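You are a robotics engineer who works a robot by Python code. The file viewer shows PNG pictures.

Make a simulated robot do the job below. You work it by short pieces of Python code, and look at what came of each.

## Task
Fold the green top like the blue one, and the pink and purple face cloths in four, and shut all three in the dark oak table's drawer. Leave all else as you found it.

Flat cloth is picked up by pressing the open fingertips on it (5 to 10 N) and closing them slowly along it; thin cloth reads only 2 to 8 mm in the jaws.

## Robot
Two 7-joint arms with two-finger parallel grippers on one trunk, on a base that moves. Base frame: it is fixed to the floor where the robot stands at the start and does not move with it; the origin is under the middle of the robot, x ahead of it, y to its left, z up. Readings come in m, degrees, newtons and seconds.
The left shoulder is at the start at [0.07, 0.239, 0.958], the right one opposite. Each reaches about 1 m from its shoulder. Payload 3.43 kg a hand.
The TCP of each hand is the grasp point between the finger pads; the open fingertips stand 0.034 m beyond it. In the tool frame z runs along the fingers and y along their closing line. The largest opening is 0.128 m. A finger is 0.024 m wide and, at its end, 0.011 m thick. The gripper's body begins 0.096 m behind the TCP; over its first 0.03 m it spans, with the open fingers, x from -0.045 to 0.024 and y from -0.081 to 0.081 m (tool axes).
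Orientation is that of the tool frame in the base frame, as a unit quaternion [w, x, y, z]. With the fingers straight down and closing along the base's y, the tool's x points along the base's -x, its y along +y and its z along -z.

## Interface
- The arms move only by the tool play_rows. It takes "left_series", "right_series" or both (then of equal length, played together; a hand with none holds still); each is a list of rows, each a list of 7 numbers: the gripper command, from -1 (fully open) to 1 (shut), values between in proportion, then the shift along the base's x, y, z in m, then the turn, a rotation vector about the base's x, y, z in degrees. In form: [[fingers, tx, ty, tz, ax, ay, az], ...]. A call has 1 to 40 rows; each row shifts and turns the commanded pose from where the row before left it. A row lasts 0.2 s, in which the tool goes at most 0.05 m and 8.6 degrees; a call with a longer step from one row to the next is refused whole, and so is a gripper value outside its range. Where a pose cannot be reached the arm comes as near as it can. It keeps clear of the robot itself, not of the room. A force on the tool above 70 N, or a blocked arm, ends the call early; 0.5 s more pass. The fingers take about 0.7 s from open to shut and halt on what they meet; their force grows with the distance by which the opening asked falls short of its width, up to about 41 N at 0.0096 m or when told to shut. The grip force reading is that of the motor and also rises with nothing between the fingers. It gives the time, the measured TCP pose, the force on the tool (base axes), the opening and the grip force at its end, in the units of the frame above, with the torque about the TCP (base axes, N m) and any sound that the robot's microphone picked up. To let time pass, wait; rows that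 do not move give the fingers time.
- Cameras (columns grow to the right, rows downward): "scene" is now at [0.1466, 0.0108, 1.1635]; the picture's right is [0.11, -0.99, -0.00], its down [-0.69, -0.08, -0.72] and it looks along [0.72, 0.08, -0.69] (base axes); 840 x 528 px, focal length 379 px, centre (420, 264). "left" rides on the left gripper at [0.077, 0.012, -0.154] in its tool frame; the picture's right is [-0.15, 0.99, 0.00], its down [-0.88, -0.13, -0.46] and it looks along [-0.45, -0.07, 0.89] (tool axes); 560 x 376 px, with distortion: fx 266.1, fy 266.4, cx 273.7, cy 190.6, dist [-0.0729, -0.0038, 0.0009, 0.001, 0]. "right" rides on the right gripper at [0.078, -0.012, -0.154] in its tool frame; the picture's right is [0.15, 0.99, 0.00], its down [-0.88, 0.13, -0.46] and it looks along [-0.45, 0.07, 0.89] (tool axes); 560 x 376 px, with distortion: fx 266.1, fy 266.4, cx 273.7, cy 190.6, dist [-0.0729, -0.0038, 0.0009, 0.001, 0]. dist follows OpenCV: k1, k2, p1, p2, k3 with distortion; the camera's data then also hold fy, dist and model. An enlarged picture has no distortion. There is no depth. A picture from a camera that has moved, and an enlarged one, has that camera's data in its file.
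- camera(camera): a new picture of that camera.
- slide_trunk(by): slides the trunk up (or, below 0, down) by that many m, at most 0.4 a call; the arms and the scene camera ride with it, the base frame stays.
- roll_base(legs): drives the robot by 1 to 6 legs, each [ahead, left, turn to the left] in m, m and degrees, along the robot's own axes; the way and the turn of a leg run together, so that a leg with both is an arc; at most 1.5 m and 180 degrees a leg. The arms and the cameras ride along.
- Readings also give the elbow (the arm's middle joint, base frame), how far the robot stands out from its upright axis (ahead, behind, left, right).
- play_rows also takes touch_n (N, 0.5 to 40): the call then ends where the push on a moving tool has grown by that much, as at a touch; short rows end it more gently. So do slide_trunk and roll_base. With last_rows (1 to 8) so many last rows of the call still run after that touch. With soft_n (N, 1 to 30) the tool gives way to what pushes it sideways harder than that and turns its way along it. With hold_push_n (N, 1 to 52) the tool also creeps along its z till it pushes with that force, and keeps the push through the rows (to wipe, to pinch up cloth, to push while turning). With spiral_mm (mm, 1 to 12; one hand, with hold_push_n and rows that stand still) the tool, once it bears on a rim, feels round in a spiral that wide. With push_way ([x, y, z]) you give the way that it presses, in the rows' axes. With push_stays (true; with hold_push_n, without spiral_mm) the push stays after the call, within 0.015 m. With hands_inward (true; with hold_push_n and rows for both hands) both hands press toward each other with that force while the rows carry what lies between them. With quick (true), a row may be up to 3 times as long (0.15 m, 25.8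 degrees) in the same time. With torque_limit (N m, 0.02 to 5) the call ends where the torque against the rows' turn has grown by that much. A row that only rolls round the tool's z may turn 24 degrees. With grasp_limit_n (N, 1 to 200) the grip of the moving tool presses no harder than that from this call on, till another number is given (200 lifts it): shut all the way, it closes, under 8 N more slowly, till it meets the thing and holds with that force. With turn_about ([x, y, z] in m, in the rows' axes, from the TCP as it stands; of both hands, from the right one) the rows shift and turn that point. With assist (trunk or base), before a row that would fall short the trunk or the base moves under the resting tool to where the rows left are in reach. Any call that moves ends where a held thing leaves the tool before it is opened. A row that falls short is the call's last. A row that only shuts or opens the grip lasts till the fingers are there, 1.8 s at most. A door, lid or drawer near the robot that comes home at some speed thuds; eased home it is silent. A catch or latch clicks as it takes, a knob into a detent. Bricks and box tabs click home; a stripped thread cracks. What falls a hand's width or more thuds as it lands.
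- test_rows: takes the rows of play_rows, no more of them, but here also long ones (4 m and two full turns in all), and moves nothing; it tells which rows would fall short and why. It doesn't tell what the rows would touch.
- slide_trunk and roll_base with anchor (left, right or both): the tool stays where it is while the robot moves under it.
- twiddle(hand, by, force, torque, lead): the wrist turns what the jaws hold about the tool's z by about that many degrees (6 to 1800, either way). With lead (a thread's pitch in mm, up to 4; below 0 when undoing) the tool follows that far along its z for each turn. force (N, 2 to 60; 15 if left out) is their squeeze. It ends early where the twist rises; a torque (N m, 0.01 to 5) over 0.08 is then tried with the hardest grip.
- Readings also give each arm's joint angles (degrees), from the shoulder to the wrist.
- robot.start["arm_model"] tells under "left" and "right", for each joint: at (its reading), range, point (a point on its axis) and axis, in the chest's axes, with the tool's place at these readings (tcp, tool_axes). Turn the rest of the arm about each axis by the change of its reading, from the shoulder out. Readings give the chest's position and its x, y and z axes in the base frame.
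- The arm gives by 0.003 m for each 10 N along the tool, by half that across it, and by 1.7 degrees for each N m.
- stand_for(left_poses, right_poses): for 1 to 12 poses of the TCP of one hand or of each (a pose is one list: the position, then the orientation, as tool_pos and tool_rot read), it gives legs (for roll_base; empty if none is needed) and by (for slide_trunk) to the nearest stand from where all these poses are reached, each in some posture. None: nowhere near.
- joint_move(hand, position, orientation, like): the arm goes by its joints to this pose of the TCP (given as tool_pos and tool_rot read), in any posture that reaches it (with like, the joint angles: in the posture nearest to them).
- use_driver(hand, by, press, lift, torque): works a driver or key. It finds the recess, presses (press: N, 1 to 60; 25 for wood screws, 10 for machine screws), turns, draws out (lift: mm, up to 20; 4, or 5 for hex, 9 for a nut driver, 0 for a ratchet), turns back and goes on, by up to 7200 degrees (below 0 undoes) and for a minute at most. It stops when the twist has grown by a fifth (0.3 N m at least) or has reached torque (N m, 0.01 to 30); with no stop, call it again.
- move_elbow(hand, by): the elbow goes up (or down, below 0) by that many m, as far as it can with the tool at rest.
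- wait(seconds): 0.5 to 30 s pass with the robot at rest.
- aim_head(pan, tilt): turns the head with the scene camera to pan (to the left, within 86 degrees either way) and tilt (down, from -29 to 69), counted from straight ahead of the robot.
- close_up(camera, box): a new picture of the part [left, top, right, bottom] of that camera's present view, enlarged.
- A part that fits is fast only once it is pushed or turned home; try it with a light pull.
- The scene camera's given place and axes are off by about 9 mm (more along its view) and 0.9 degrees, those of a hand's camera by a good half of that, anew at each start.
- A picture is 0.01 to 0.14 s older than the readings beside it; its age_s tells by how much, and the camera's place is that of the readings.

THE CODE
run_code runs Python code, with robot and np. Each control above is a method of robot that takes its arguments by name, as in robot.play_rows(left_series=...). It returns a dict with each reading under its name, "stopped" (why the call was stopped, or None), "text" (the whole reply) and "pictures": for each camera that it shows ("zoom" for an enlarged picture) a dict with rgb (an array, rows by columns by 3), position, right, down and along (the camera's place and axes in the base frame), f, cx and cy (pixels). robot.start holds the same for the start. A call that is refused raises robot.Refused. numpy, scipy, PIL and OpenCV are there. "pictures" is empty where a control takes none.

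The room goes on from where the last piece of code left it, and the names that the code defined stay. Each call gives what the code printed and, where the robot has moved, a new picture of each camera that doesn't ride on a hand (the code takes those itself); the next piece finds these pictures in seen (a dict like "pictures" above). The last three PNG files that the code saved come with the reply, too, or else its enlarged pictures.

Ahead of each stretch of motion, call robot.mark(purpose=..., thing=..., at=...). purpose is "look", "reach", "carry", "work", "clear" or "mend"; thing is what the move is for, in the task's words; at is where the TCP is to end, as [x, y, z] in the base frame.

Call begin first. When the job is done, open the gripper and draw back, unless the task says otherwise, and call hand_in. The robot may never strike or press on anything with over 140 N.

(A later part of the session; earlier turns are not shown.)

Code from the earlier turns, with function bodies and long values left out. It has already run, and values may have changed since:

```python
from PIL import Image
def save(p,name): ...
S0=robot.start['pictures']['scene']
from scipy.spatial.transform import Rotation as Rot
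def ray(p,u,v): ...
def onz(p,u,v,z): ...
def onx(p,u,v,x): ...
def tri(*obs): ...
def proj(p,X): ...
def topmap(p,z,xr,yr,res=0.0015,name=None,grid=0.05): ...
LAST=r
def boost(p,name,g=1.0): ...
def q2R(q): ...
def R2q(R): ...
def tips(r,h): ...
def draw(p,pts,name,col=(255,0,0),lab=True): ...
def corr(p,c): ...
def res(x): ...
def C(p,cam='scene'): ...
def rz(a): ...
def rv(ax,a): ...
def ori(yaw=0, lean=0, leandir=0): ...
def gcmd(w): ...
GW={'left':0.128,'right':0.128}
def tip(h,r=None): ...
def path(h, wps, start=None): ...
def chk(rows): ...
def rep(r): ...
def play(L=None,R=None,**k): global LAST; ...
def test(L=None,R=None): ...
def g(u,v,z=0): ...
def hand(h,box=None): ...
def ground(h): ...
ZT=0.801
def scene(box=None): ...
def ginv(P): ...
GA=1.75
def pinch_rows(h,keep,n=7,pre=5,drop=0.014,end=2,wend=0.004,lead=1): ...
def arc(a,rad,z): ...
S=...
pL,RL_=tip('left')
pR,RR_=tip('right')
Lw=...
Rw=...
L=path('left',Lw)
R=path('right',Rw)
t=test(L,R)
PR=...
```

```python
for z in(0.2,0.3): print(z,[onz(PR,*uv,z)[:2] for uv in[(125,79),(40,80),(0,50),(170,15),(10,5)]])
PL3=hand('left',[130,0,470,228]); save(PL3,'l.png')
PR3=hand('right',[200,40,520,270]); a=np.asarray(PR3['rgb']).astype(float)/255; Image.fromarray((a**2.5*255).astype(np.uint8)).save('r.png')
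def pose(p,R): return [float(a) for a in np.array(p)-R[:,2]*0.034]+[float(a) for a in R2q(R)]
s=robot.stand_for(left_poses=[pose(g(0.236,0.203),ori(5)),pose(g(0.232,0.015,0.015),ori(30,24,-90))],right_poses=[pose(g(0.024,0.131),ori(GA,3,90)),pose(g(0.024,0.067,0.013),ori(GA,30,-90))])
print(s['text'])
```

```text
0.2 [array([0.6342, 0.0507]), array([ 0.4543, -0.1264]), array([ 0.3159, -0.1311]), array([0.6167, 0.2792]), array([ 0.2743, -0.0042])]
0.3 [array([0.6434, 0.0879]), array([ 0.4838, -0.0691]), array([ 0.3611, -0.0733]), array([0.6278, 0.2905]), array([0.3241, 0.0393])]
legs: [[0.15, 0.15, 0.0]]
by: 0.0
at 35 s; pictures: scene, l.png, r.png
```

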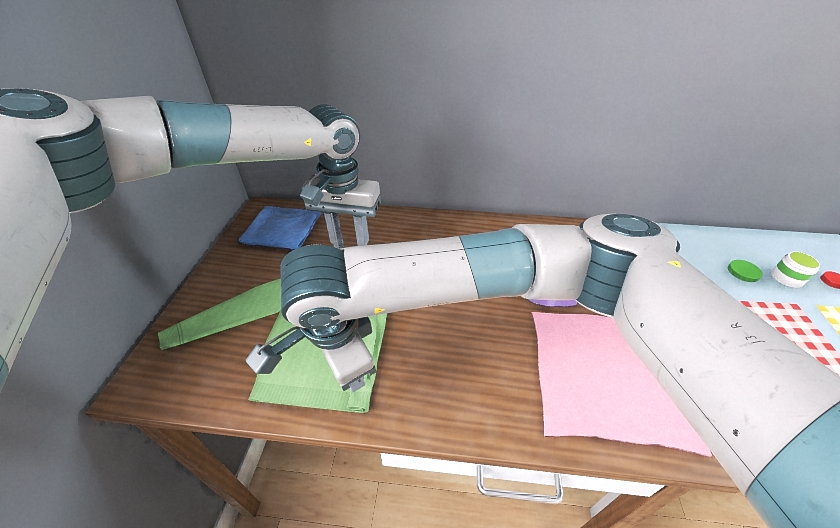

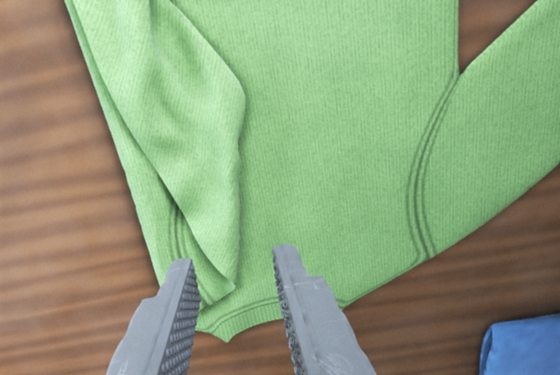

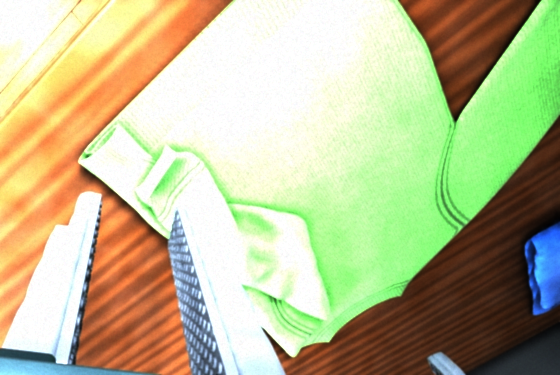

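```python
def goto(x,y,hd,**k):
    global LAST
    bx,by,bh=LAST['robot x, y, heading']; th=np.radians(hd-bh)
    d=rz(-(bh+hd)/2)@np.array([x-bx,y-by,0]); f=1 if abs(th)<1e-3 else (th/2)/np.sin(th/2)
    r=robot.roll_base(legs=[[float(d[0]*f),float(d[1]*f),float(hd-bh)]],**k); LAST=r; rep(r); return r
robot.mark(purpose='reach',thing='green top',at=list(g(0.236,0.2,0.056)))
r=goto(0.435,0.145,27,anchor='both')
PL=hand('left'); PR=hand('right')
topmap(PL,0.804,(0.72,1.25),(0.2,0.86),res=0.0008,name='m.png');
topmap(PR,0.804,(0.72,1.25),(0.2,0.86),res=0.0008,name='m2.png');
```

```text
t 39.4 stopped None
left tip [1.0557 0.4046 0.93  ] w 0.0387 gf 0.1 F [-0.6, 0.7, -0.3] elb [0.773, 0.579, 1.276] q [93.5, 3.0, -105.8, 70.0, -81.4, 76.7, -144.7]
right tip [0.8078 0.3399 0.9103] w 0.037 gf 0.1 F [-0.3, 0.3, -0.8] elb [0.999, 0.098, 1.142] q [74.0, 12.5, -89.9, 129.4, -114.1, 104.6, 11.3]
base [0.441, 0.1447, 27.4] out [0.72, 0.3, 0.31, 0.37] chest [0.4409, 0.1468, 1.2585]
at 39 s; pictures: scene, m.png, m2.png
```

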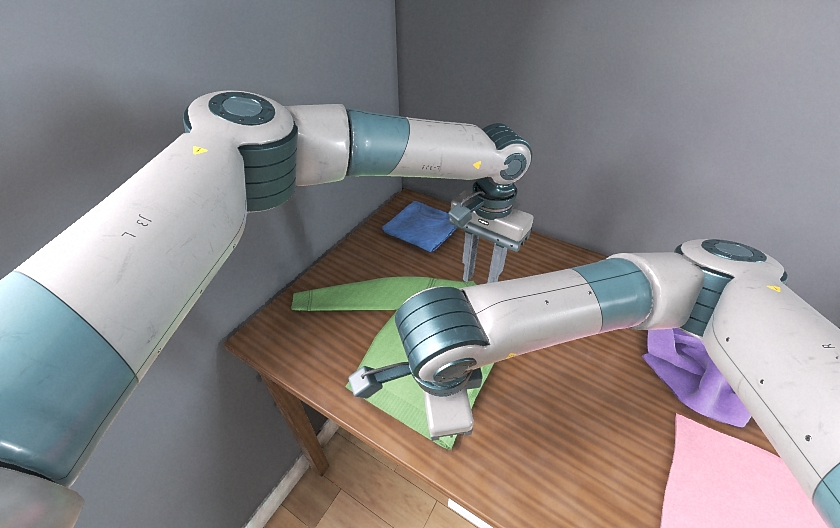

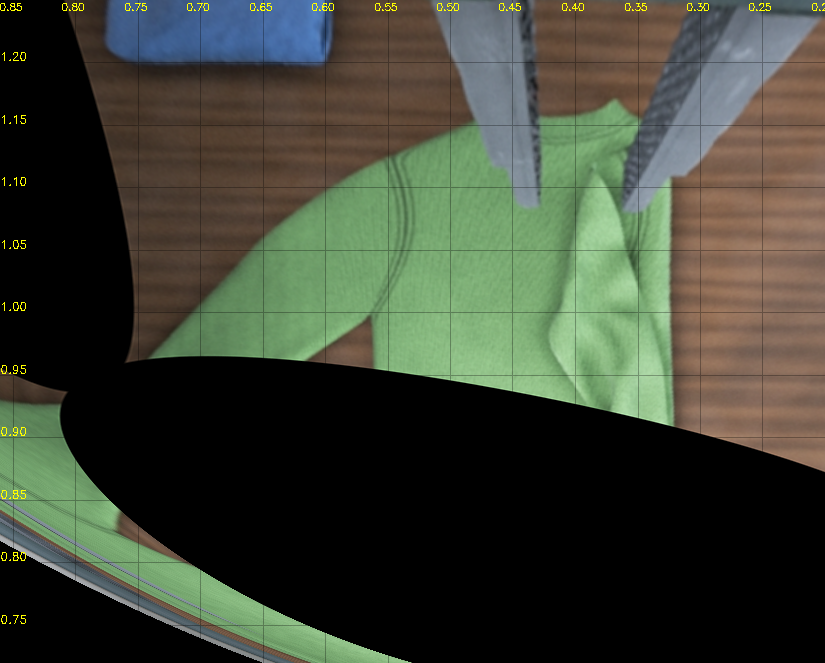

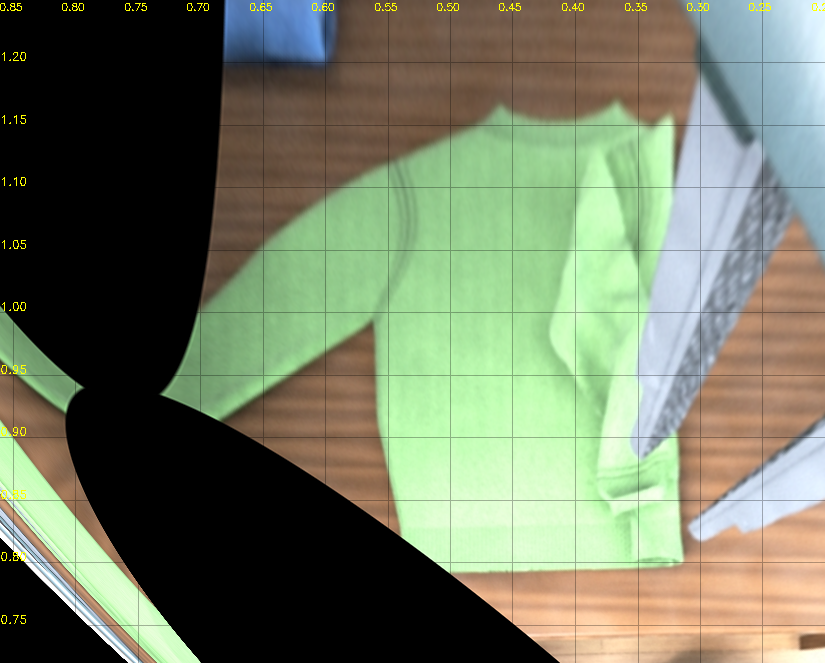

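```python
GO=np.array([0.7965,0.403,ZT])
RL=ori(5); RR=ori(GA,3,GA+90)
pl=g(0.236,0.205,0.02); pr=g(0.024,0.130,0.02)
robot.mark(purpose='reach',thing='green top',at=list(pl+[0,0,0.034]))
L=path('left',[(8,pl+[0.005,-0.03,0.055],RL,0.04),(12,pl,RL,0.04)])
R=path('right',[(8,pr+[0,-0.03,0.055],ori(-8,1,90),0.036),(12,pr,RR,0.036)])
t=test(L,R)
if 'every row is in reach' in t['text']:
    r=play(L,R)
    PL=hand('left');PR=hand('right')
    draw(PL,ground('left'),'l.png',lab=False); draw(PR,ground('right'),'r.png',lab=False)
```

```text
L (12, np.float64(0.032), np.float64(0.97))
R (12, np.float64(0.0284), np.float64(5.45))
every row is in reach
t 42.5 stopped None
left tip [1.0257 0.616  0.8206] w 0.0387 gf 0.1 F [0.9, 0.9, 0.8] elb [0.707, 0.672, 1.207] q [84.2, 18.2, -107.7, 61.9, -85.6, 69.8, -158.6]
right tip [0.8166 0.5347 0.8206] w 0.037 gf 0.0 F [-0.3, -0.4, 0.1] elb [0.926, 0.23, 1.145] q [74.9, -7.9, -96.9, 78.3, -103.1, 85.0, -66.5]
base [0.441, 0.1447, 27.4] out [0.8, 0.3, 0.43, 0.31] chest [0.4408, 0.1483, 1.2585]
["left joints allow a turn about the tool's z of: [10.0, -340.0]", "right joints allow a turn about the tool's z of: [260.0, -100.0]"]
at 43 s; pictures: scene, l.png, r.png
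```

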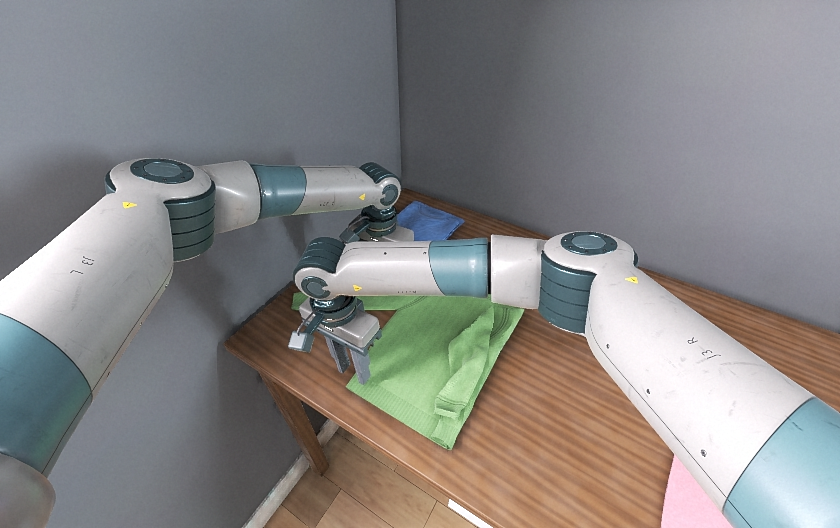

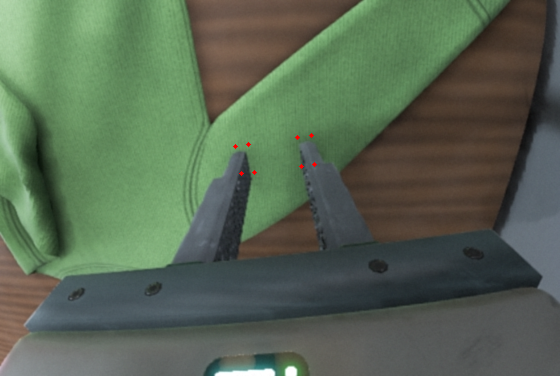

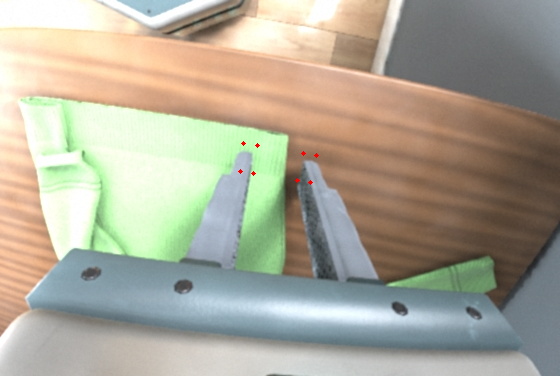

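```python
robot.mark(purpose='reach',thing='green top',at=list(g(0.236,0.187,0.034)))
r=play(pinch_rows('left',-1,drop=0.013),pinch_rows('right',-1,drop=0.013),hold_push_n=6)
PL=hand('left');PR=hand('right'); save(PL,'l.png'); save(PR,'r.png')
print(ginv(tip('left')[0]),ginv(tip('right')[0]))
print(ginv(onz(PR,19,97,0.803)))
```

```text
t 46.0 stopped None
left tip [1.0276 0.5988 0.8025] w 0.0029 gf 40.7 F [0.2, 3.7, 5.7] elb [0.713, 0.663, 1.195] q [82.7, 16.7, -108.1, 61.8, -87.0, 68.4, -156.4]
right tip [0.817  0.5189 0.8021] w 0.0024 gf 40.6 F [0.3, 1.6, 5.8] elb [0.931, 0.218, 1.135] q [73.6, -6.1, -98.4, 80.7, -104.6, 83.7, -65.3]
base [0.441, 0.1448, 27.4] out [0.79, 0.3, 0.42, 0.3] chest [0.4399, 0.1479, 1.2586]
["left joints allow a turn about the tool's z of: [10.0, -330.0]", "right joints allow a turn about the tool's z of: [260.0, -100.0]"]
[0.237  0.1887 0.0015] [0.0241 0.1152 0.0011]
[-0.0039 -0.0885  0.002 ]
at 46 s; pictures: scene, l.png, r.png
```

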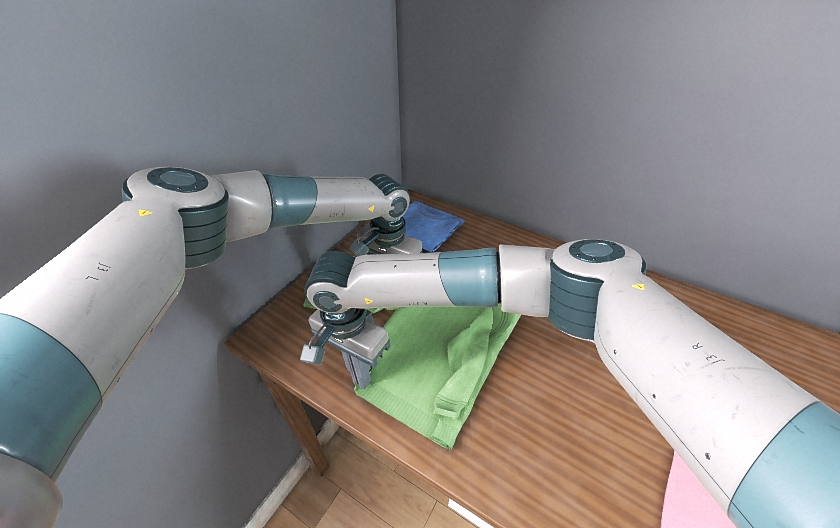

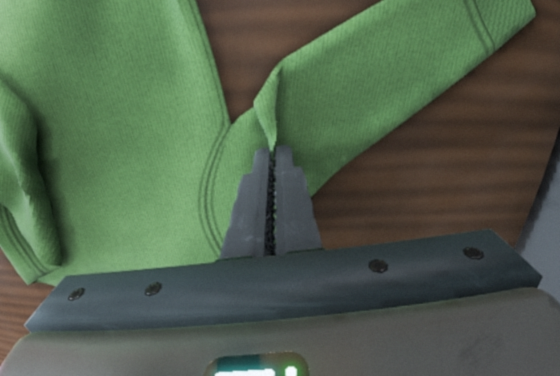

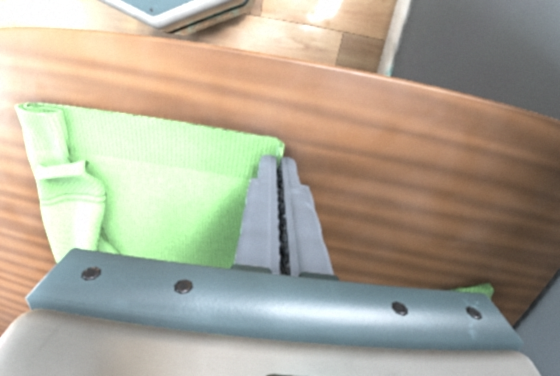

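```python
robot.mark(purpose='work',thing='green top',at=list(g(0.235,0.0,0.045)))
Lw=[(4,g(0.236,0.166,0.043),ori(8,4,GA-90),0),(8,g(0.236,0.103,0.073),ori(11,10,GA-90),0),(12,g(0.235,0.043,0.056),ori(14,17,GA-90),0),(16,g(0.235,0.010,0.022),ori(17,22,GA-90),0)]
Rw=[(4,g(0.024,0.112,0.014),ori(GA,6,GA-90),0),(8,g(0.024,0.101,0.024),ori(GA,15,GA-90),0),(12,g(0.024,0.086,0.023),ori(GA,24,GA-90),0),(16,g(0.024,0.072,0.013),ori(GA,32,GA-90),0)]
L=path('left',Lw);R=path('right',Rw)
t=test(L,R)
if 'every row is in reach' in t['text']:
    r=play(L,R)
    PL=hand('left'); PR=hand('right'); save(PL,'l.png'); save(PR,'r.png')
```

```text
L (16, np.float64(0.0204), np.float64(1.9))
R (16, np.float64(0.0061), np.float64(2.25))
every row is in reach
t 50.7 stopped None
left tip [1.0313 0.4197 0.8202] w 0.0029 gf 40.7 F [1.2, 0.6, 0.7] elb [0.796, 0.516, 1.217] q [86.4, -6.1, -116.8, 68.4, -98.1, 81.0, -112.5]
right tip [0.8184 0.4749 0.8123] w 0.0024 gf 40.5 F [0.0, 1.0, 0.6] elb [0.989, 0.04, 1.075] q [64.3, 18.9, -96.3, 114.5, -137.6, 61.2, -51.2]
base [0.441, 0.1447, 27.4] out [0.68, 0.3, 0.3, 0.41] chest [0.4413, 0.1464, 1.2585]
["left joints allow a turn about the tool's z of: [50.0, -290.0]", "right joints allow a turn about the tool's z of: [230.0, -190.0]"]
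at 51 s; pictures: scene, l.png, r.png
```

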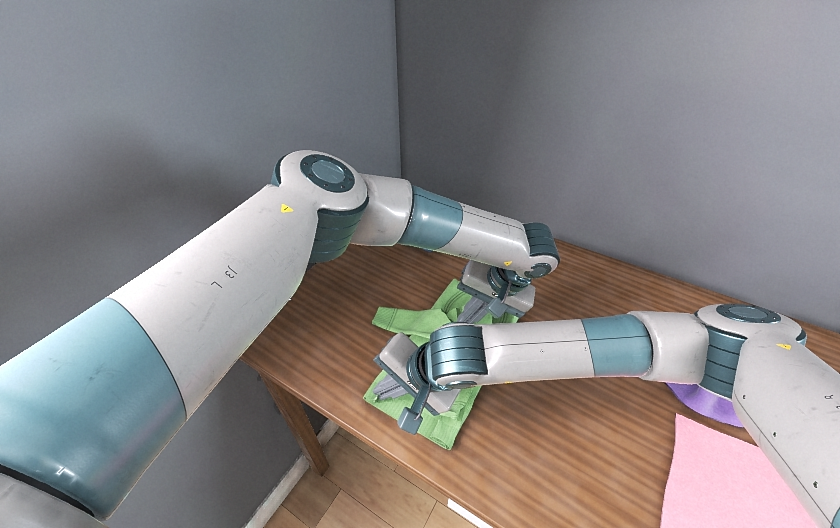

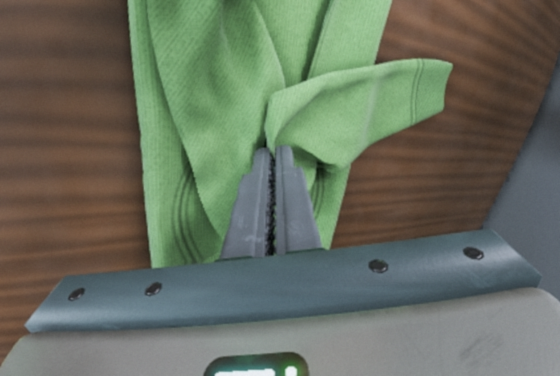

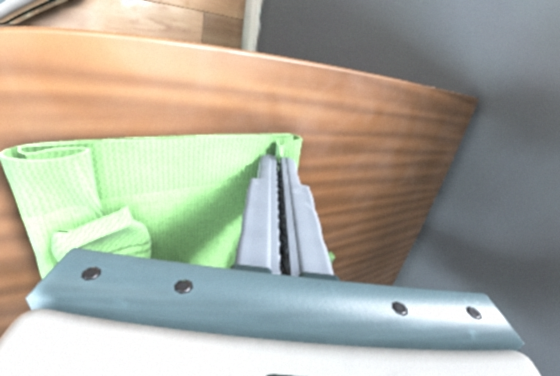

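```python
S=scene([340,260,560,460]); topmap(S,0.805,(0.75,1.2),(0.28,0.7),res=0.0006,name='m.png');
a=onz(PL,453,63,0.805);b=onz(PL,442,112,0.805); print(a,b)
print(ginv(onz(PR,301,137,0.806)),ginv(onz(PL,391,0,0.806)),ginv(onz(PL,332,248,0.806)),ginv(onz(PL,128,0,0.806)),ginv(onz(PL,151,266,0.806)))
```

```text
[0.9374 0.5924 0.805 ] [0.9831 0.6021 0.805 ]
[0.0002 0.0937 0.005 ] [0.1138 0.0928 0.005 ] [0.3462 0.0971 0.005 ] [ 0.1422 -0.0824  0.005 ] [ 0.3296 -0.0857  0.005 ]
at 51 s; pictures: m.png
```

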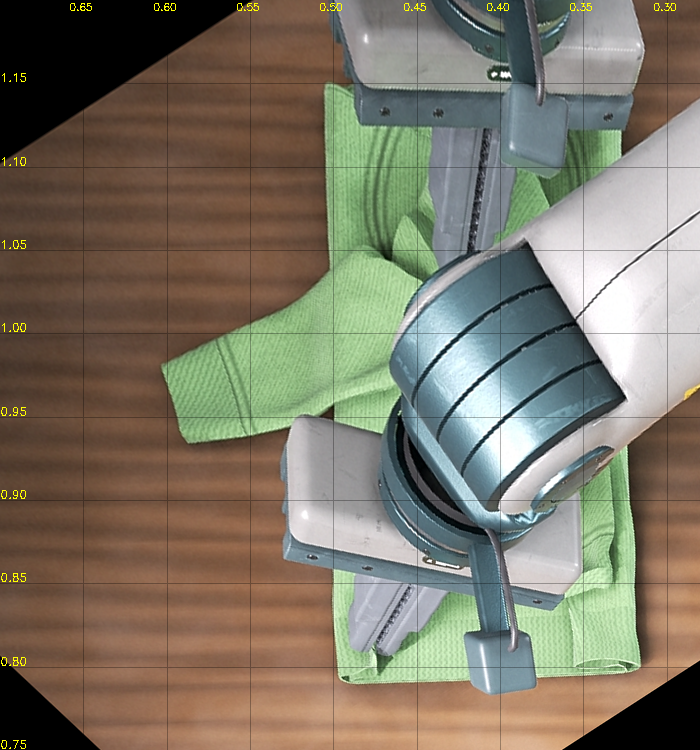

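```python
for uv in [(121,527),(165,435),(203,365),(240,305),(268,252)]: print(onz(C(S0),*uv,0))
pL,RL_=tip('left'); pR,RR_=tip('right')
pc=np.array([0.9615,0.5875,ZT+0.02]); RC=ori(15,2,105)
robot.mark(purpose='reach',thing='green top',at=list(pc+[0,0,0.034]))
Lw=[(3,pL+[0,-0.002,0.002],RL_,0.022),(7,pL-RL_[:,2]*0.055,ori(17,17,GA-90),0.03),(9,[1.025,0.43,0.895],ori(17,12,GA-90),0.034),(15,pc+[0.005,-0.015,0.045],ori(15,0,0),0.035),(19,pc,RC,0.035)]
Rw=[(1,g(0.024,0.067,0.013),ori(GA,31,GA-90),0.0),(4,g(0.024,0.053,0.02),ori(GA,29,GA-90),0.022),(7,g(0.024,0.035,0.06),ori(GA,24,GA-90),0.03),(19,[0.93,0.14,0.96],ori(-25,0,0),0.04)]
L=path('left',Lw);R=path('right',Rw); t=test(L,R)
if 'every row is in reach' in t['text']:
    r=play(L,R)
    PL=hand('left'); draw(PL,ground('left'),'l.png',lab=False)
    S=scene([340,260,560,460]); save(S,'s.png')
```

```text
[0.3155 0.8014 0.    ]
[0.5472 0.8242 0.    ]
[0.7867 0.8319 0.    ]
[1.0598 0.8231 0.    ]
[1.3769 0.8342 0.    ]
L (19, np.float64(0.034), np.float64(2.5))
R (19, np.float64(0.0413), np.float64(2.98))
every row is in reach
t 55.0 stopped None
left tip [0.9618 0.5881 0.8215] w 0.0339 gf 0.1 F [0.6, 0.5, -0.6] elb [0.663, 0.716, 1.215] q [85.2, 26.5, -108.2, 81.3, -89.9, 67.8, -137.2]
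right tip [0.9302 0.1397 0.9593] w 0.0398 gf 0.0 F [0.0, 0.2, 0.1] elb [1.009, -0.19, 1.234] q [85.1, 52.7, -89.1, 134.9, -94.3, 89.8, -45.4]
base [0.441, 0.1447, 27.4] out [0.73, 0.3, 0.49, 0.63] chest [0.4411, 0.1462, 1.2581]
["left joints allow a turn about the tool's z of: [30.0, -310.0]", "right joints allow a turn about the tool's z of: [220.0, -120.0]"]
at 55 s; pictures: scene, l.png, s.png
```

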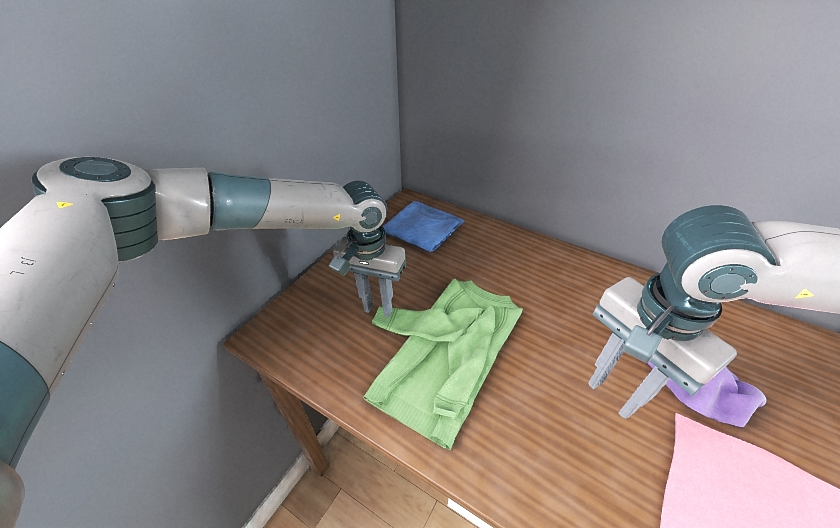

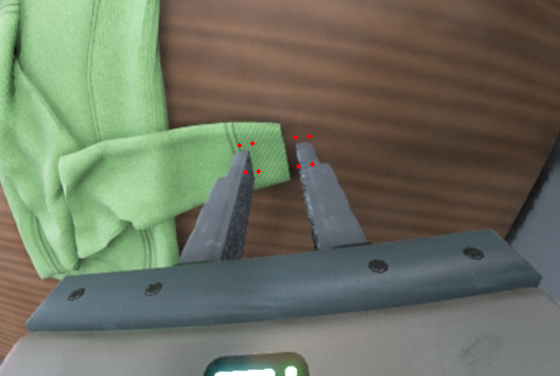

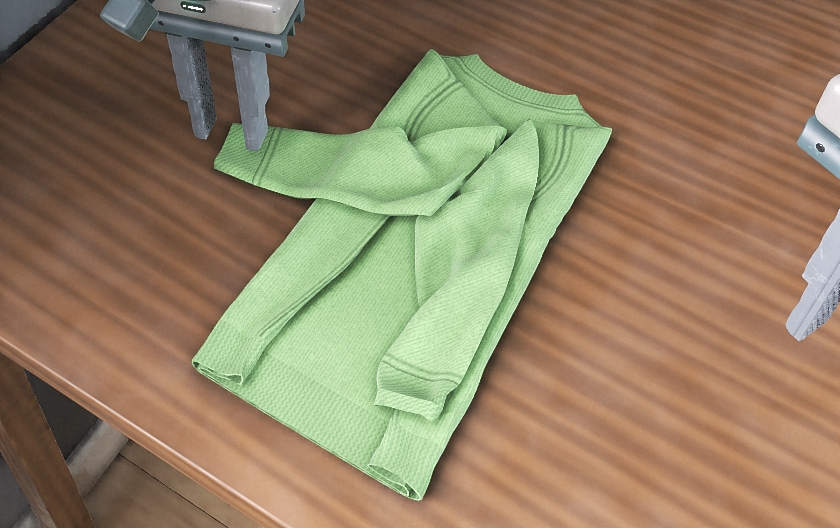

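```python
robot.mark(purpose='reach',thing='green top',at=[0.966,0.572,0.835])
r=play(pinch_rows('left',-1,drop=0.013),None,hold_push_n=6)
print(ginv(tip('left')[0]))
if r['left_gripper_width']>0.0015:
    robot.mark(purpose='work',thing='green top',at=list(g(0.06,0.055,0.045)))
    def arc(a,rad,z): return g(0.235+rad*np.cos(np.radians(a)),0.012+rad*np.sin(np.radians(a)),z)
    Lw=[(4,arc(117,0.158,0.04),ori(22,6,235),0),(9,arc(143,0.158,0.052),ori(50,15,228),0),(13,arc(163,0.167,0.038),ori(69,21,222),0),(16,arc(166.5,0.184,0.016),ori(74,24,218),0)]
    L=path('left',Lw); t=test(L,None)
    if 'every row is in reach' in t['text']:
        r=play(L,None)
        PL=hand('left'); save(PL,'l.png')
        S=scene([340,260,560,460]); save(S,'s.png')
```

```text
t 58.4 stopped None
left tip [0.966 0.574 0.802] w 0.0026 gf 40.8 F [-0.6, 2.9, 5.9] elb [0.672, 0.707, 1.202] q [83.4, 24.8, -108.5, 80.3, -91.5, 66.5, -135.6]
right tip [0.9298 0.1391 0.9595] w 0.0398 gf 0.1 F [-0.1, 0.3, 0.3] elb [1.009, -0.19, 1.235] q [85.1, 52.6, -89.2, 135.0, -94.4, 90.0, -45.3]
base [0.441, 0.1448, 27.4] out [0.72, 0.3, 0.47, 0.63] chest [0.4405, 0.146, 1.2581]
["left joints allow a turn about the tool's z of: [30.0, -310.0]"]
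[0.1746 0.1658 0.001 ]
L (16, np.float64(0.0178), np.float64(5.9))
every row is in reach
t 62.2 stopped None
left tip [0.8503 0.4574 0.8143] w 0.0024 gf 40.9 F [0.8, 0.8, -0.2] elb [0.667, 0.701, 1.162] q [77.9, 24.3, -111.7, 125.0, -136.7, 86.4, -24.0]
right tip [0.9301 0.139  0.9594] w 0.0398 gf 0.0 F [-0.4, 0.3, 0.3] elb [1.009, -0.19, 1.234] q [85.2, 52.6, -89.2, 135.0, -94.3, 90.0, -45.3]
base [0.441, 0.1447, 27.4] out [0.54, 0.3, 0.46, 0.63] chest [0.4406, 0.1458, 1.2577]
["left joints allow a turn about the tool's z of: [180.0, -240.0]"]
at 62 s; pictures: scene, l.png, s.png
```

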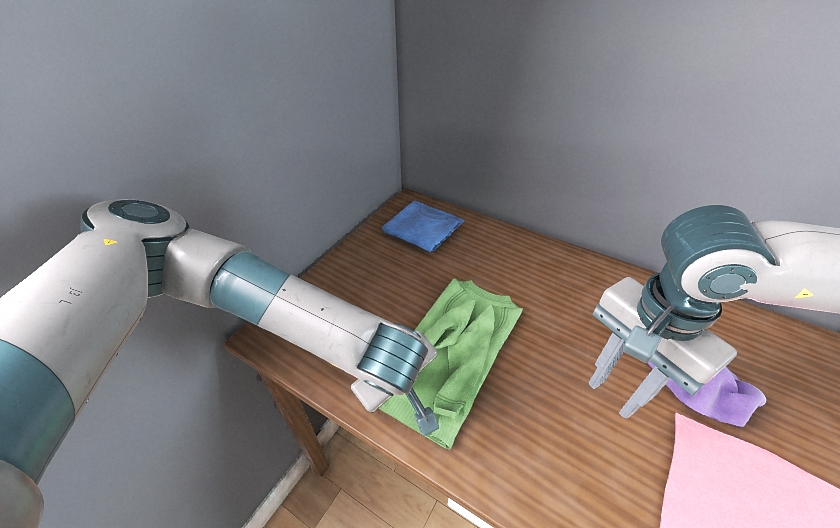

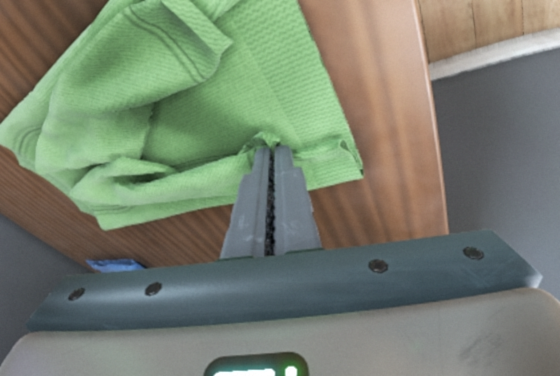

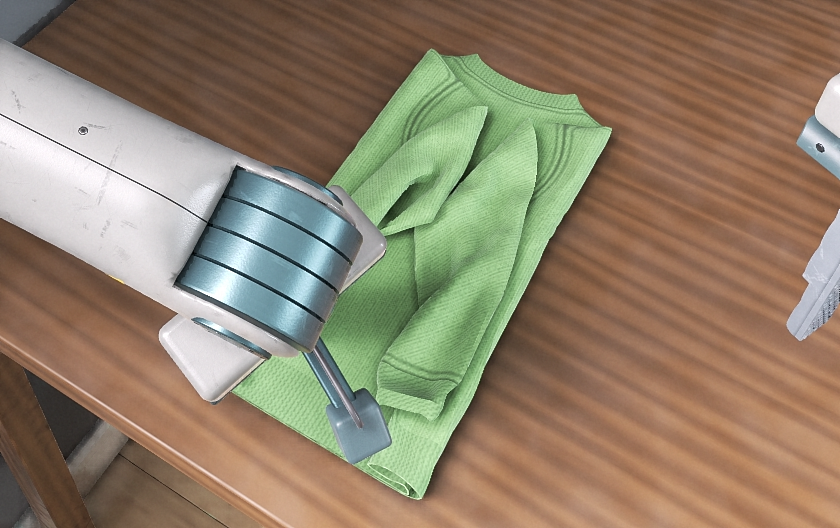

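```python
robot.mark(purpose='clear',thing='green top',at=[1.02,0.52,0.95])
pL,RL_=tip('left')
Lw=[(1,arc(167,0.188,0.014),RL_,0.0),(4,arc(168,0.208,0.013),RL_,0.016),(5,arc(168,0.214,0.018),RL_,0.022),(8,arc(168,0.215,0.075),ori(76,20,222),0.035),(16,[1.02,0.50,0.93],ori(80,4,90),0.042)]
L=path('left',Lw); t=test(L,None)
if 'every row is in reach' in t['text']:
    r=play(L,None)
    robot.mark(purpose='reach',thing='green top',at=list(g(0.345,0.07,0.055)))
    r=goto(0.482,0.048,25)
    PL=hand('left'); save(PL,'l.png')
    S=scene([280,230,520,450]); save(S,'s.png')
```

```text
L (16, np.float64(0.0441), np.float64(2.91))
every row is in reach
t 66.2 stopped None
left tip [1.0191 0.5004 0.9302] w 0.0409 gf 0.1 F [-0.2, 0.4, -0.4] elb [0.715, 0.667, 1.232] q [86.7, 17.3, -93.2, 76.5, -88.9, 83.5, -68.2]
right tip [0.9297 0.1391 0.9597] w 0.0398 gf 0.1 F [-0.5, -0.2, 0.1] elb [1.009, -0.19, 1.235] q [85.2, 52.6, -89.2, 135.1, -94.3, 90.0, -45.2]
base [0.441, 0.1447, 27.4] out [0.75, 0.3, 0.41, 0.63] chest [0.4409, 0.1461, 1.2576]
["left joints allow a turn about the tool's z of: [100.0, -240.0]"]
t 68.1 stopped None
left tip [1.0746 0.3809 0.9294] w 0.0409 gf 0.0 F [-0.7, 1.0, -0.4] elb [0.777, 0.559, 1.232] q [86.7, 17.4, -93.2, 76.6, -89.0, 83.3, -68.3]
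right tip [0.9708 0.023  0.9595] w 0.0398 gf 0.0 F [-0.2, 0.1, 0.2] elb [1.037, -0.309, 1.234] q [85.2, 52.6, -89.2, 135.1, -94.3, 90.0, -45.2]
base [0.4774, 0.046, 24.9] out [0.76, 0.3, 0.41, 0.63] chest [0.4826, 0.0494, 1.2575]
at 68 s; pictures: scene, l.png, s.png
```

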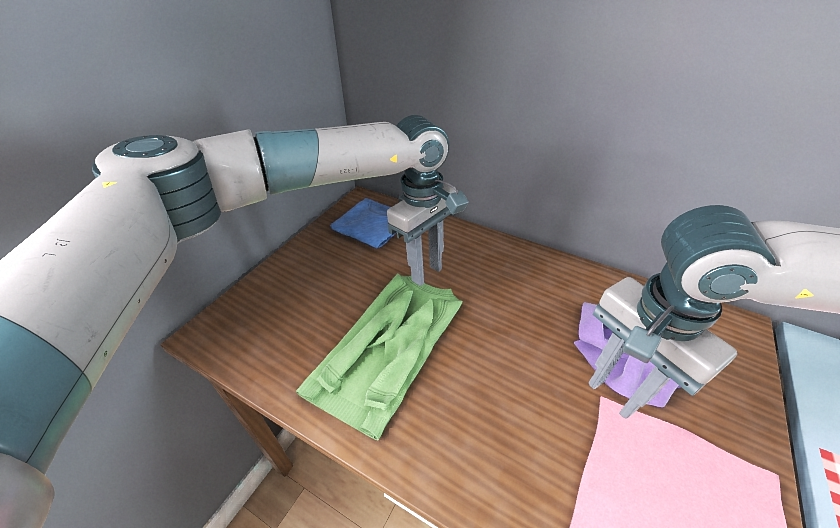

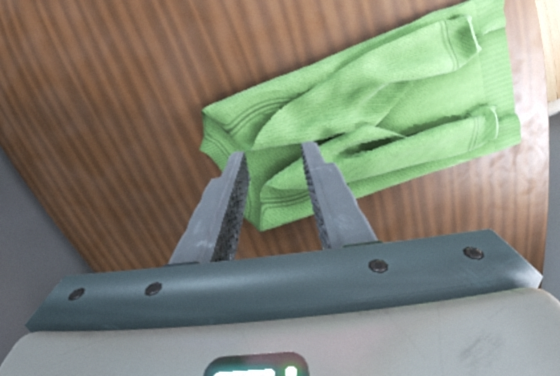

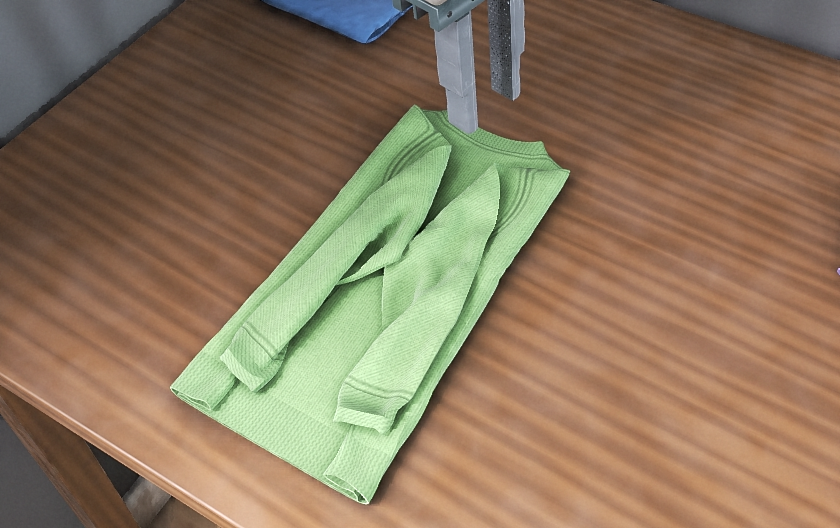

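```python
topmap(S,0.805,(0.75,1.22),(0.26,0.56),res=0.0005,name='m.png');
Z1=hand('left',[180,80,340,240]); topmap(Z1,0.805,(1.05,1.22),(0.28,0.54),res=0.0004,name='m2.png',grid=0.02);
Z2=scene([350,370,410,420]); save(Z2,'s.png')
# does the test see the hands meeting?
pl=g(0.345,0.068,0.02); pr=g(0.345,-0.066,0.02)
for yl,yr,ll,lr in [(90,-90,0,0),(80,-100,8,16),(75,-105,6,10),(70,-110,5,6)]:
    L=path('left',[(20,pl,ori(yl,ll,yl+0 if False else 90),0.04)]);R=path('right',[(20,pr,ori(yr,lr,-90),0.04)])
    print(yl,yr,ll,lr); test(L,R)
```

```text
90 -90 0 0
L (20, np.float64(0.008), np.float64(0.64))
R (20, np.float64(0.0196), np.float64(3.14))
every row is in reach
80 -100 8 16
L (20, np.float64(0.0082), np.float64(0.24))
R (20, np.float64(0.0194), np.float64(3.72))
every row is in reach
75 -105 6 10
L (20, np.float64(0.0081), np.float64(0.18))
R (20, np.float64(0.0195), np.float64(3.92))
every row is in reach
70 -110 5 6
L (20, np.float64(0.0081), np.float64(0.39))
R (20, np.float64(0.0196), np.float64(4.15))
every row is in reach
at 68 s; pictures: scene, m.png, m2.png, s.png
```

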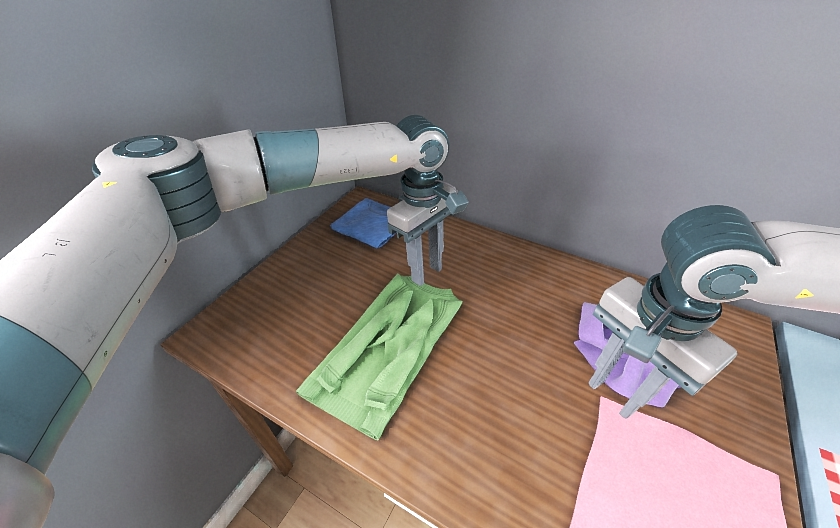

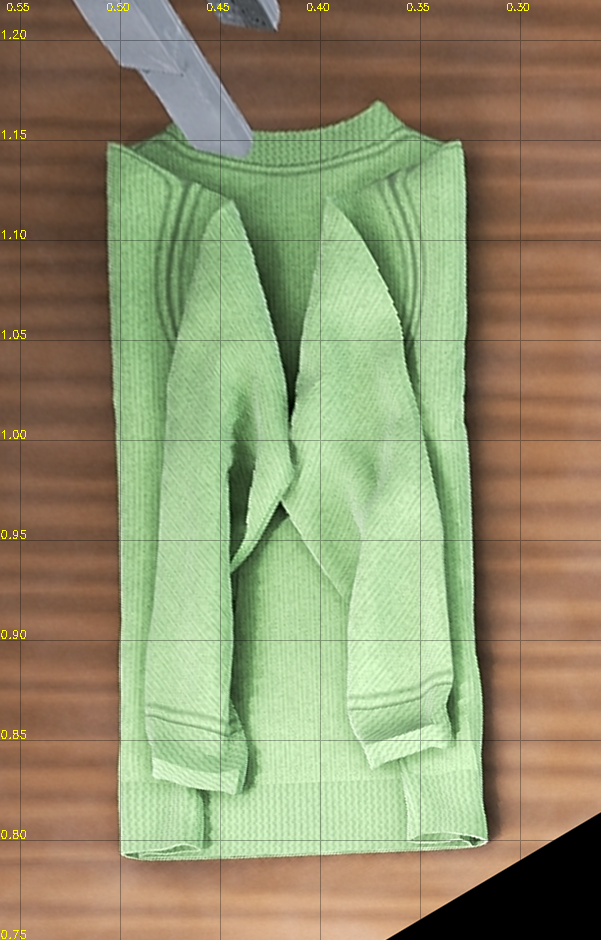

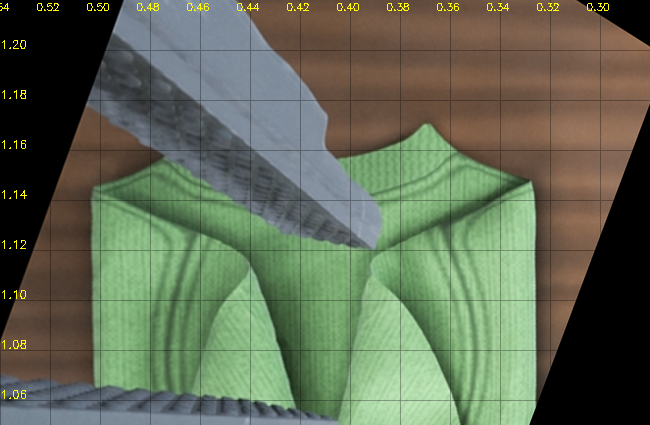

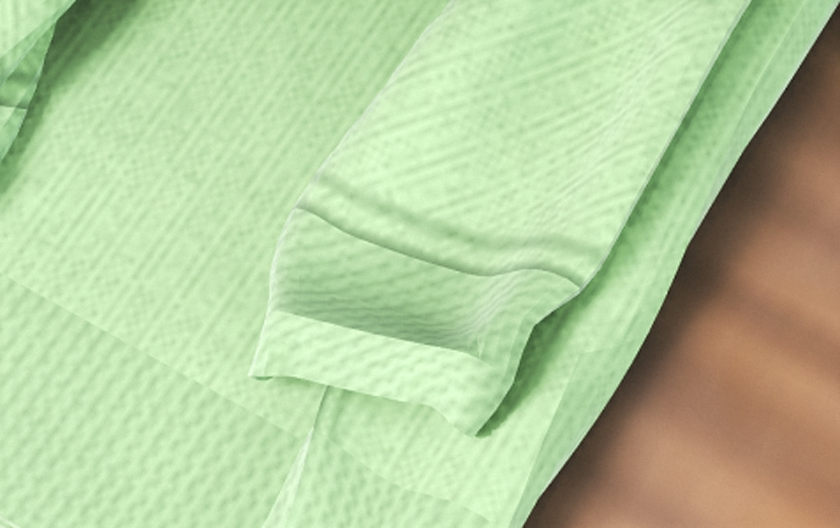

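```python
def toolpts(h,P,r=None):
    r=r or LAST; return np.array(r[h+'_tool_pos'])+np.array(P)@q2R(r[h+'_tool_rot']).T
def cambox(h,a=0.018,b0=0.0,b1=0.045):
    s=1 if h=='left' else -1
    c=np.array([0.077,0.012*s,-0.154]); rt=np.array([-0.15*s,0.99,0]); dn=np.array([-0.88,-0.13*s,-0.46]); al=np.array([-0.45,-0.07*s,0.89])
    return np.array([c+rt*i*a+dn*j*a-al*k for k in(b0,b1) for i in(-1,1) for j in(-1,1)])
body=np.array([[x,y,z] for z in(-0.096,-0.16) for x in(-0.045,0.024) for y in(-0.081,0.081)])
Z=scene([360,110,500,290]); draw(Z,toolpts('left',np.vstack([cambox('left'),body])),'a.png')
Z=scene([570,230,770,430]); draw(Z,toolpts('right',np.vstack([cambox('right'),body])),'b.png')
```

```text
at 68 s; pictures: a.png, b.png
```

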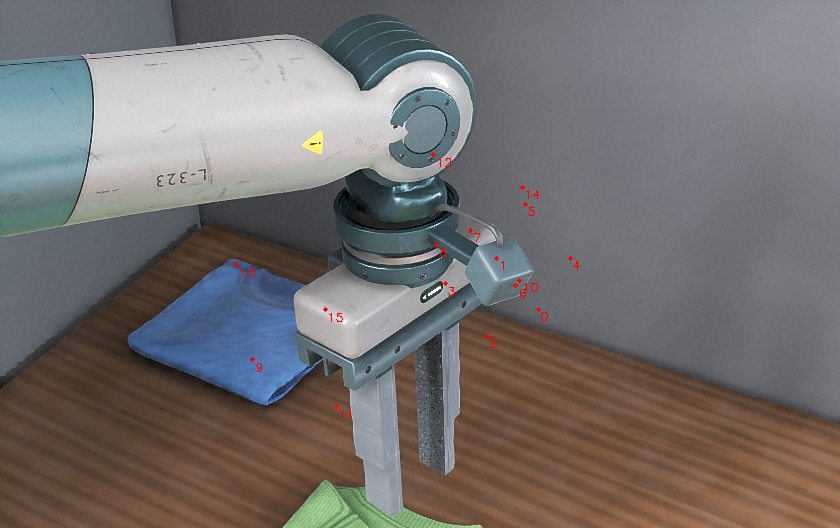

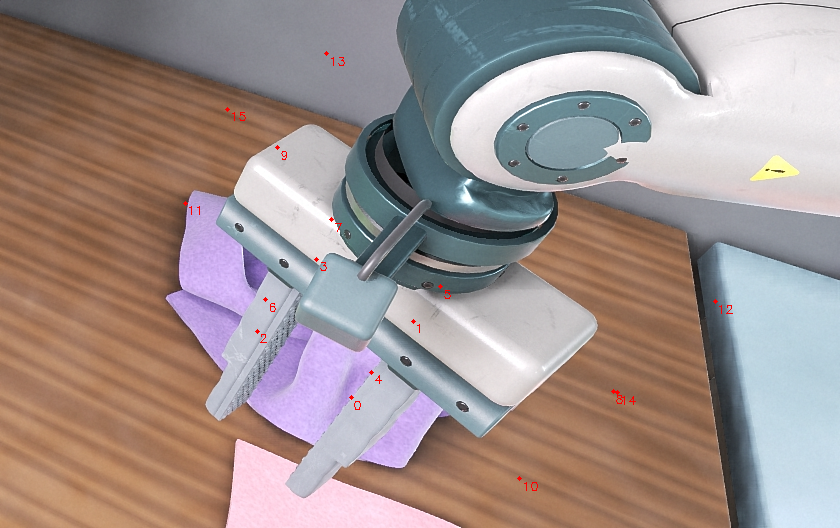

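```python
def spheres(h,p,R,w=0.04):
    s=1 if h=='left' else -1
    S_=[(0.083,0.013*s,-0.166,0.022),(0.055,0.008*s,-0.175,0.018),(0.068,0.01*s,-0.195,0.014),(0,0,-0.17,0.043),(0,0,-0.2,0.04),(0,0,-0.236,0.058),(-0.03,0,-0.125,0.02)]
    S_+=[(0,y,z,0.028) for y in np.linspace(-0.055,0.055,5) for z in(-0.11,-0.135)]
    S_+=[(0,k*(w/2+0.008),z,0.014) for k in(-1,1) for z in np.linspace(-0.08,0.025,6)]
    S_=np.array(S_); T=np.array(p)-R[:,2]*0.034
    return T+S_[:,:3]@R.T,S_[:,3]
def clear(pl,Rl,pr,Rr):
    a,ra=spheres('left',pl,Rl);b,rb=spheres('right',pr,Rr)
    return round(float((np.linalg.norm(a[:,None]-b[None],axis=2)-ra[:,None]-rb[None]).min()),3)
pl=np.array([1.142,0.485,ZT]);pr=np.array([1.143,0.345,ZT])
for yl,yr,ll,lr in [(90,-90,0,0),(90,-90,10,12),(80,-100,8,12),(80,-100,6,8),(75,-105,5,7),(70,-110,4,6),(70,-110,0,0),(105,-75,5,7),(70,-70,8,10)]:
    print(yl,yr,ll,lr,clear(pl,ori(yl,ll,yl),pr,ori(yr,lr,yr)))
```

```text
90 -90 0 0 -0.03
90 -90 10 12 0.009
80 -100 8 12 0.007
80 -100 6 8 -0.011
75 -105 5 7 -0.005
70 -110 4 6 0.005
70 -110 0 0 -0.005
105 -75 5 7 -0.007
70 -70 8 10 0.01
at 68 s; pictures: none, as the robot has not moved
```

```python
def poses(h,rows):
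    p,R=tip(h); T=p-R[:,2]*0.034; out=[]
    for r_ in rows:
        T=T+np.array(r_[1:4]); R=Rot.from_rotvec(np.radians(r_[4:])).as_matrix()@R; out.append((T+R[:,2]*0.034,R))
    return out
def minclear(L,R):
    n=len(L or R); still=[[0]*7]*n
    return min(clear(*a,*b) for a,b in zip(poses('left',L or still),poses('right',R or still)))
pr=np.array([1.142,0.345,ZT+0.022]); RR=ori(-90,2,0)
robot.mark(purpose='reach',thing='green top',at=list(pr+[0,0,0.034]))
L=path('left',[(9,[1.09,0.50,0.90],ori(86,6,90),0.042),(16,[1.10,0.535,0.865],ori(88,7,90),0.042)])
R=path('right',[(12,pr+[-0.01,-0.025,0.055],ori(-82,2,-90),0.042),(16,pr,RR,0.042)])
print(minclear(L,R)); t=test(L,R)
if 'every row is in reach' in t['text'] and minclear(L,R)>0.02:
    r=play(L,R)
    PR=hand('right'); draw(PR,ground('right'),'r.png',lab=False)
```

```text
0.031
L (16, np.float64(0.0179), np.float64(0.95))
R (16, np.float64(0.0431), np.float64(4.57))
every row is in reach
t 72.8 stopped None
left tip [1.0999 0.5342 0.8654] w 0.0409 gf 0.1 F [-0.7, 0.9, -0.3] elb [0.761, 0.571, 1.193] q [81.0, 19.9, -91.6, 51.6, -87.2, 80.0, -86.3]
right tip [1.1423 0.3446 0.823 ] w 0.0429 gf 0.1 F [0.0, -0.3, 0.5] elb [1.022, 0.032, 1.154] q [75.9, 5.0, -89.1, 52.7, -99.2, 81.6, -16.6]
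base [0.4774, 0.046, 24.9] out [0.85, 0.3, 0.43, 0.32] chest [0.4833, 0.0508, 1.258]
["left joints allow a turn about the tool's z of: [80.0, -260.0]", "right joints allow a turn about the tool's z of: [190.0, -150.0]"]
at 73 s; pictures: scene, r.png
```

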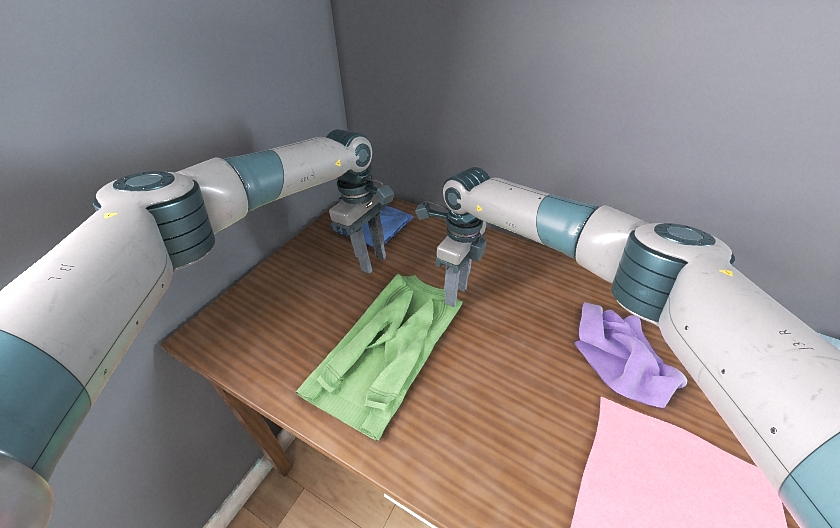

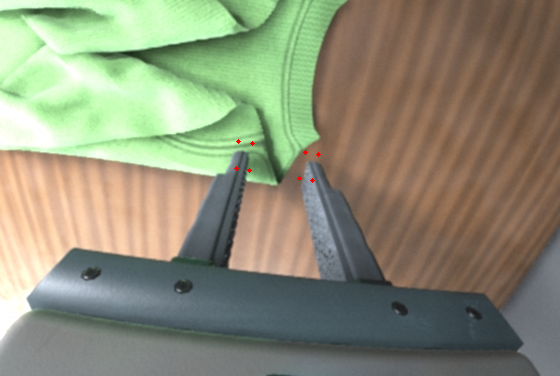

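```python
R=pinch_rows('right',-1,drop=0.014); print(minclear(None,R))
robot.mark(purpose='reach',thing='green top',at=[1.123,0.345,0.836])
r=play(None,R,hold_push_n=7)
PR=hand('right',[170,70,390,220]); save(PR,'r.png')
if r['right_gripper_width']>0.0015:
    pR,_=tip('right')
    pl=np.array([1.140,0.486,ZT+0.022]); RL=ori(90,5,80)
    robot.mark(purpose='reach',thing='green top',at=list(pl+[0,0,0.034]))
    L=path('left',[(2,[1.105,0.53,0.865],ori(88,7,90),0.042),(6,pl+[-0.003,0.004,0.012],RL,0.042),(8,pl,RL,0.042)])
    R=path('right',[(5,pR+[0,0,0.007],ori(-90,22,-90),0),(8,pR+[0,0,0.007],ori(-90,22,-90),0)])
    print(minclear(L,R)); t=test(L,R)
    if 'every row is in reach' in t['text'] and minclear(L,R)>0.015:
        r=play(L,R)
        PL=hand('left'); draw(PL,ground('left'),'l.png',lab=False)
```

```text
0.043
t 76.6 stopped None
left tip [1.0995 0.5342 0.8652] w 0.0409 gf 0.2 F [-0.9, 0.3, 0.0] elb [0.761, 0.571, 1.192] q [80.9, 19.9, -91.6, 51.5, -87.2, 80.0, -86.3]
right tip [1.1235 0.345  0.8041] w 0.0037 gf 29.4 F [1.4, 0.0, 6.6] elb [1.02, 0.028, 1.143] q [74.4, 5.4, -90.1, 55.9, -100.5, 80.4, -13.5]
base [0.4774, 0.046, 24.9] out [0.85, 0.3, 0.43, 0.32] chest [0.4827, 0.0505, 1.258]
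["right joints allow a turn about the tool's z of: [190.0, -150.0]"]
0.032
L (8, np.float64(0.0189), np.float64(0.76))
R (8, np.float64(0.0034), np.float64(4.43))
every row is in reach
t 79.1 stopped None
left tip [1.1408 0.4856 0.8226] w 0.0409 gf 0.0 F [0.2, 0.6, 1.0] elb [0.809, 0.493, 1.168] q [78.1, 7.6, -92.6, 35.2, -88.4, 78.1, -87.9]
right tip [1.1226 0.3437 0.8093] w 0.0035 gf 29.0 F [0.0, 1.3, 3.8] elb [1.042, -0.085, 1.112] q [68.8, 20.6, -84.6, 77.4, -105.5, 61.7, -9.3]
base [0.4774, 0.046, 24.9] out [0.86, 0.3, 0.34, 0.44] chest [0.4832, 0.0497, 1.258]
["left joints allow a turn about the tool's z of: [80.0, -260.0]", "right joints allow a turn about the tool's z of: [190.0, -160.0]"]
at 79 s; pictures: scene, r.png, l.png
```

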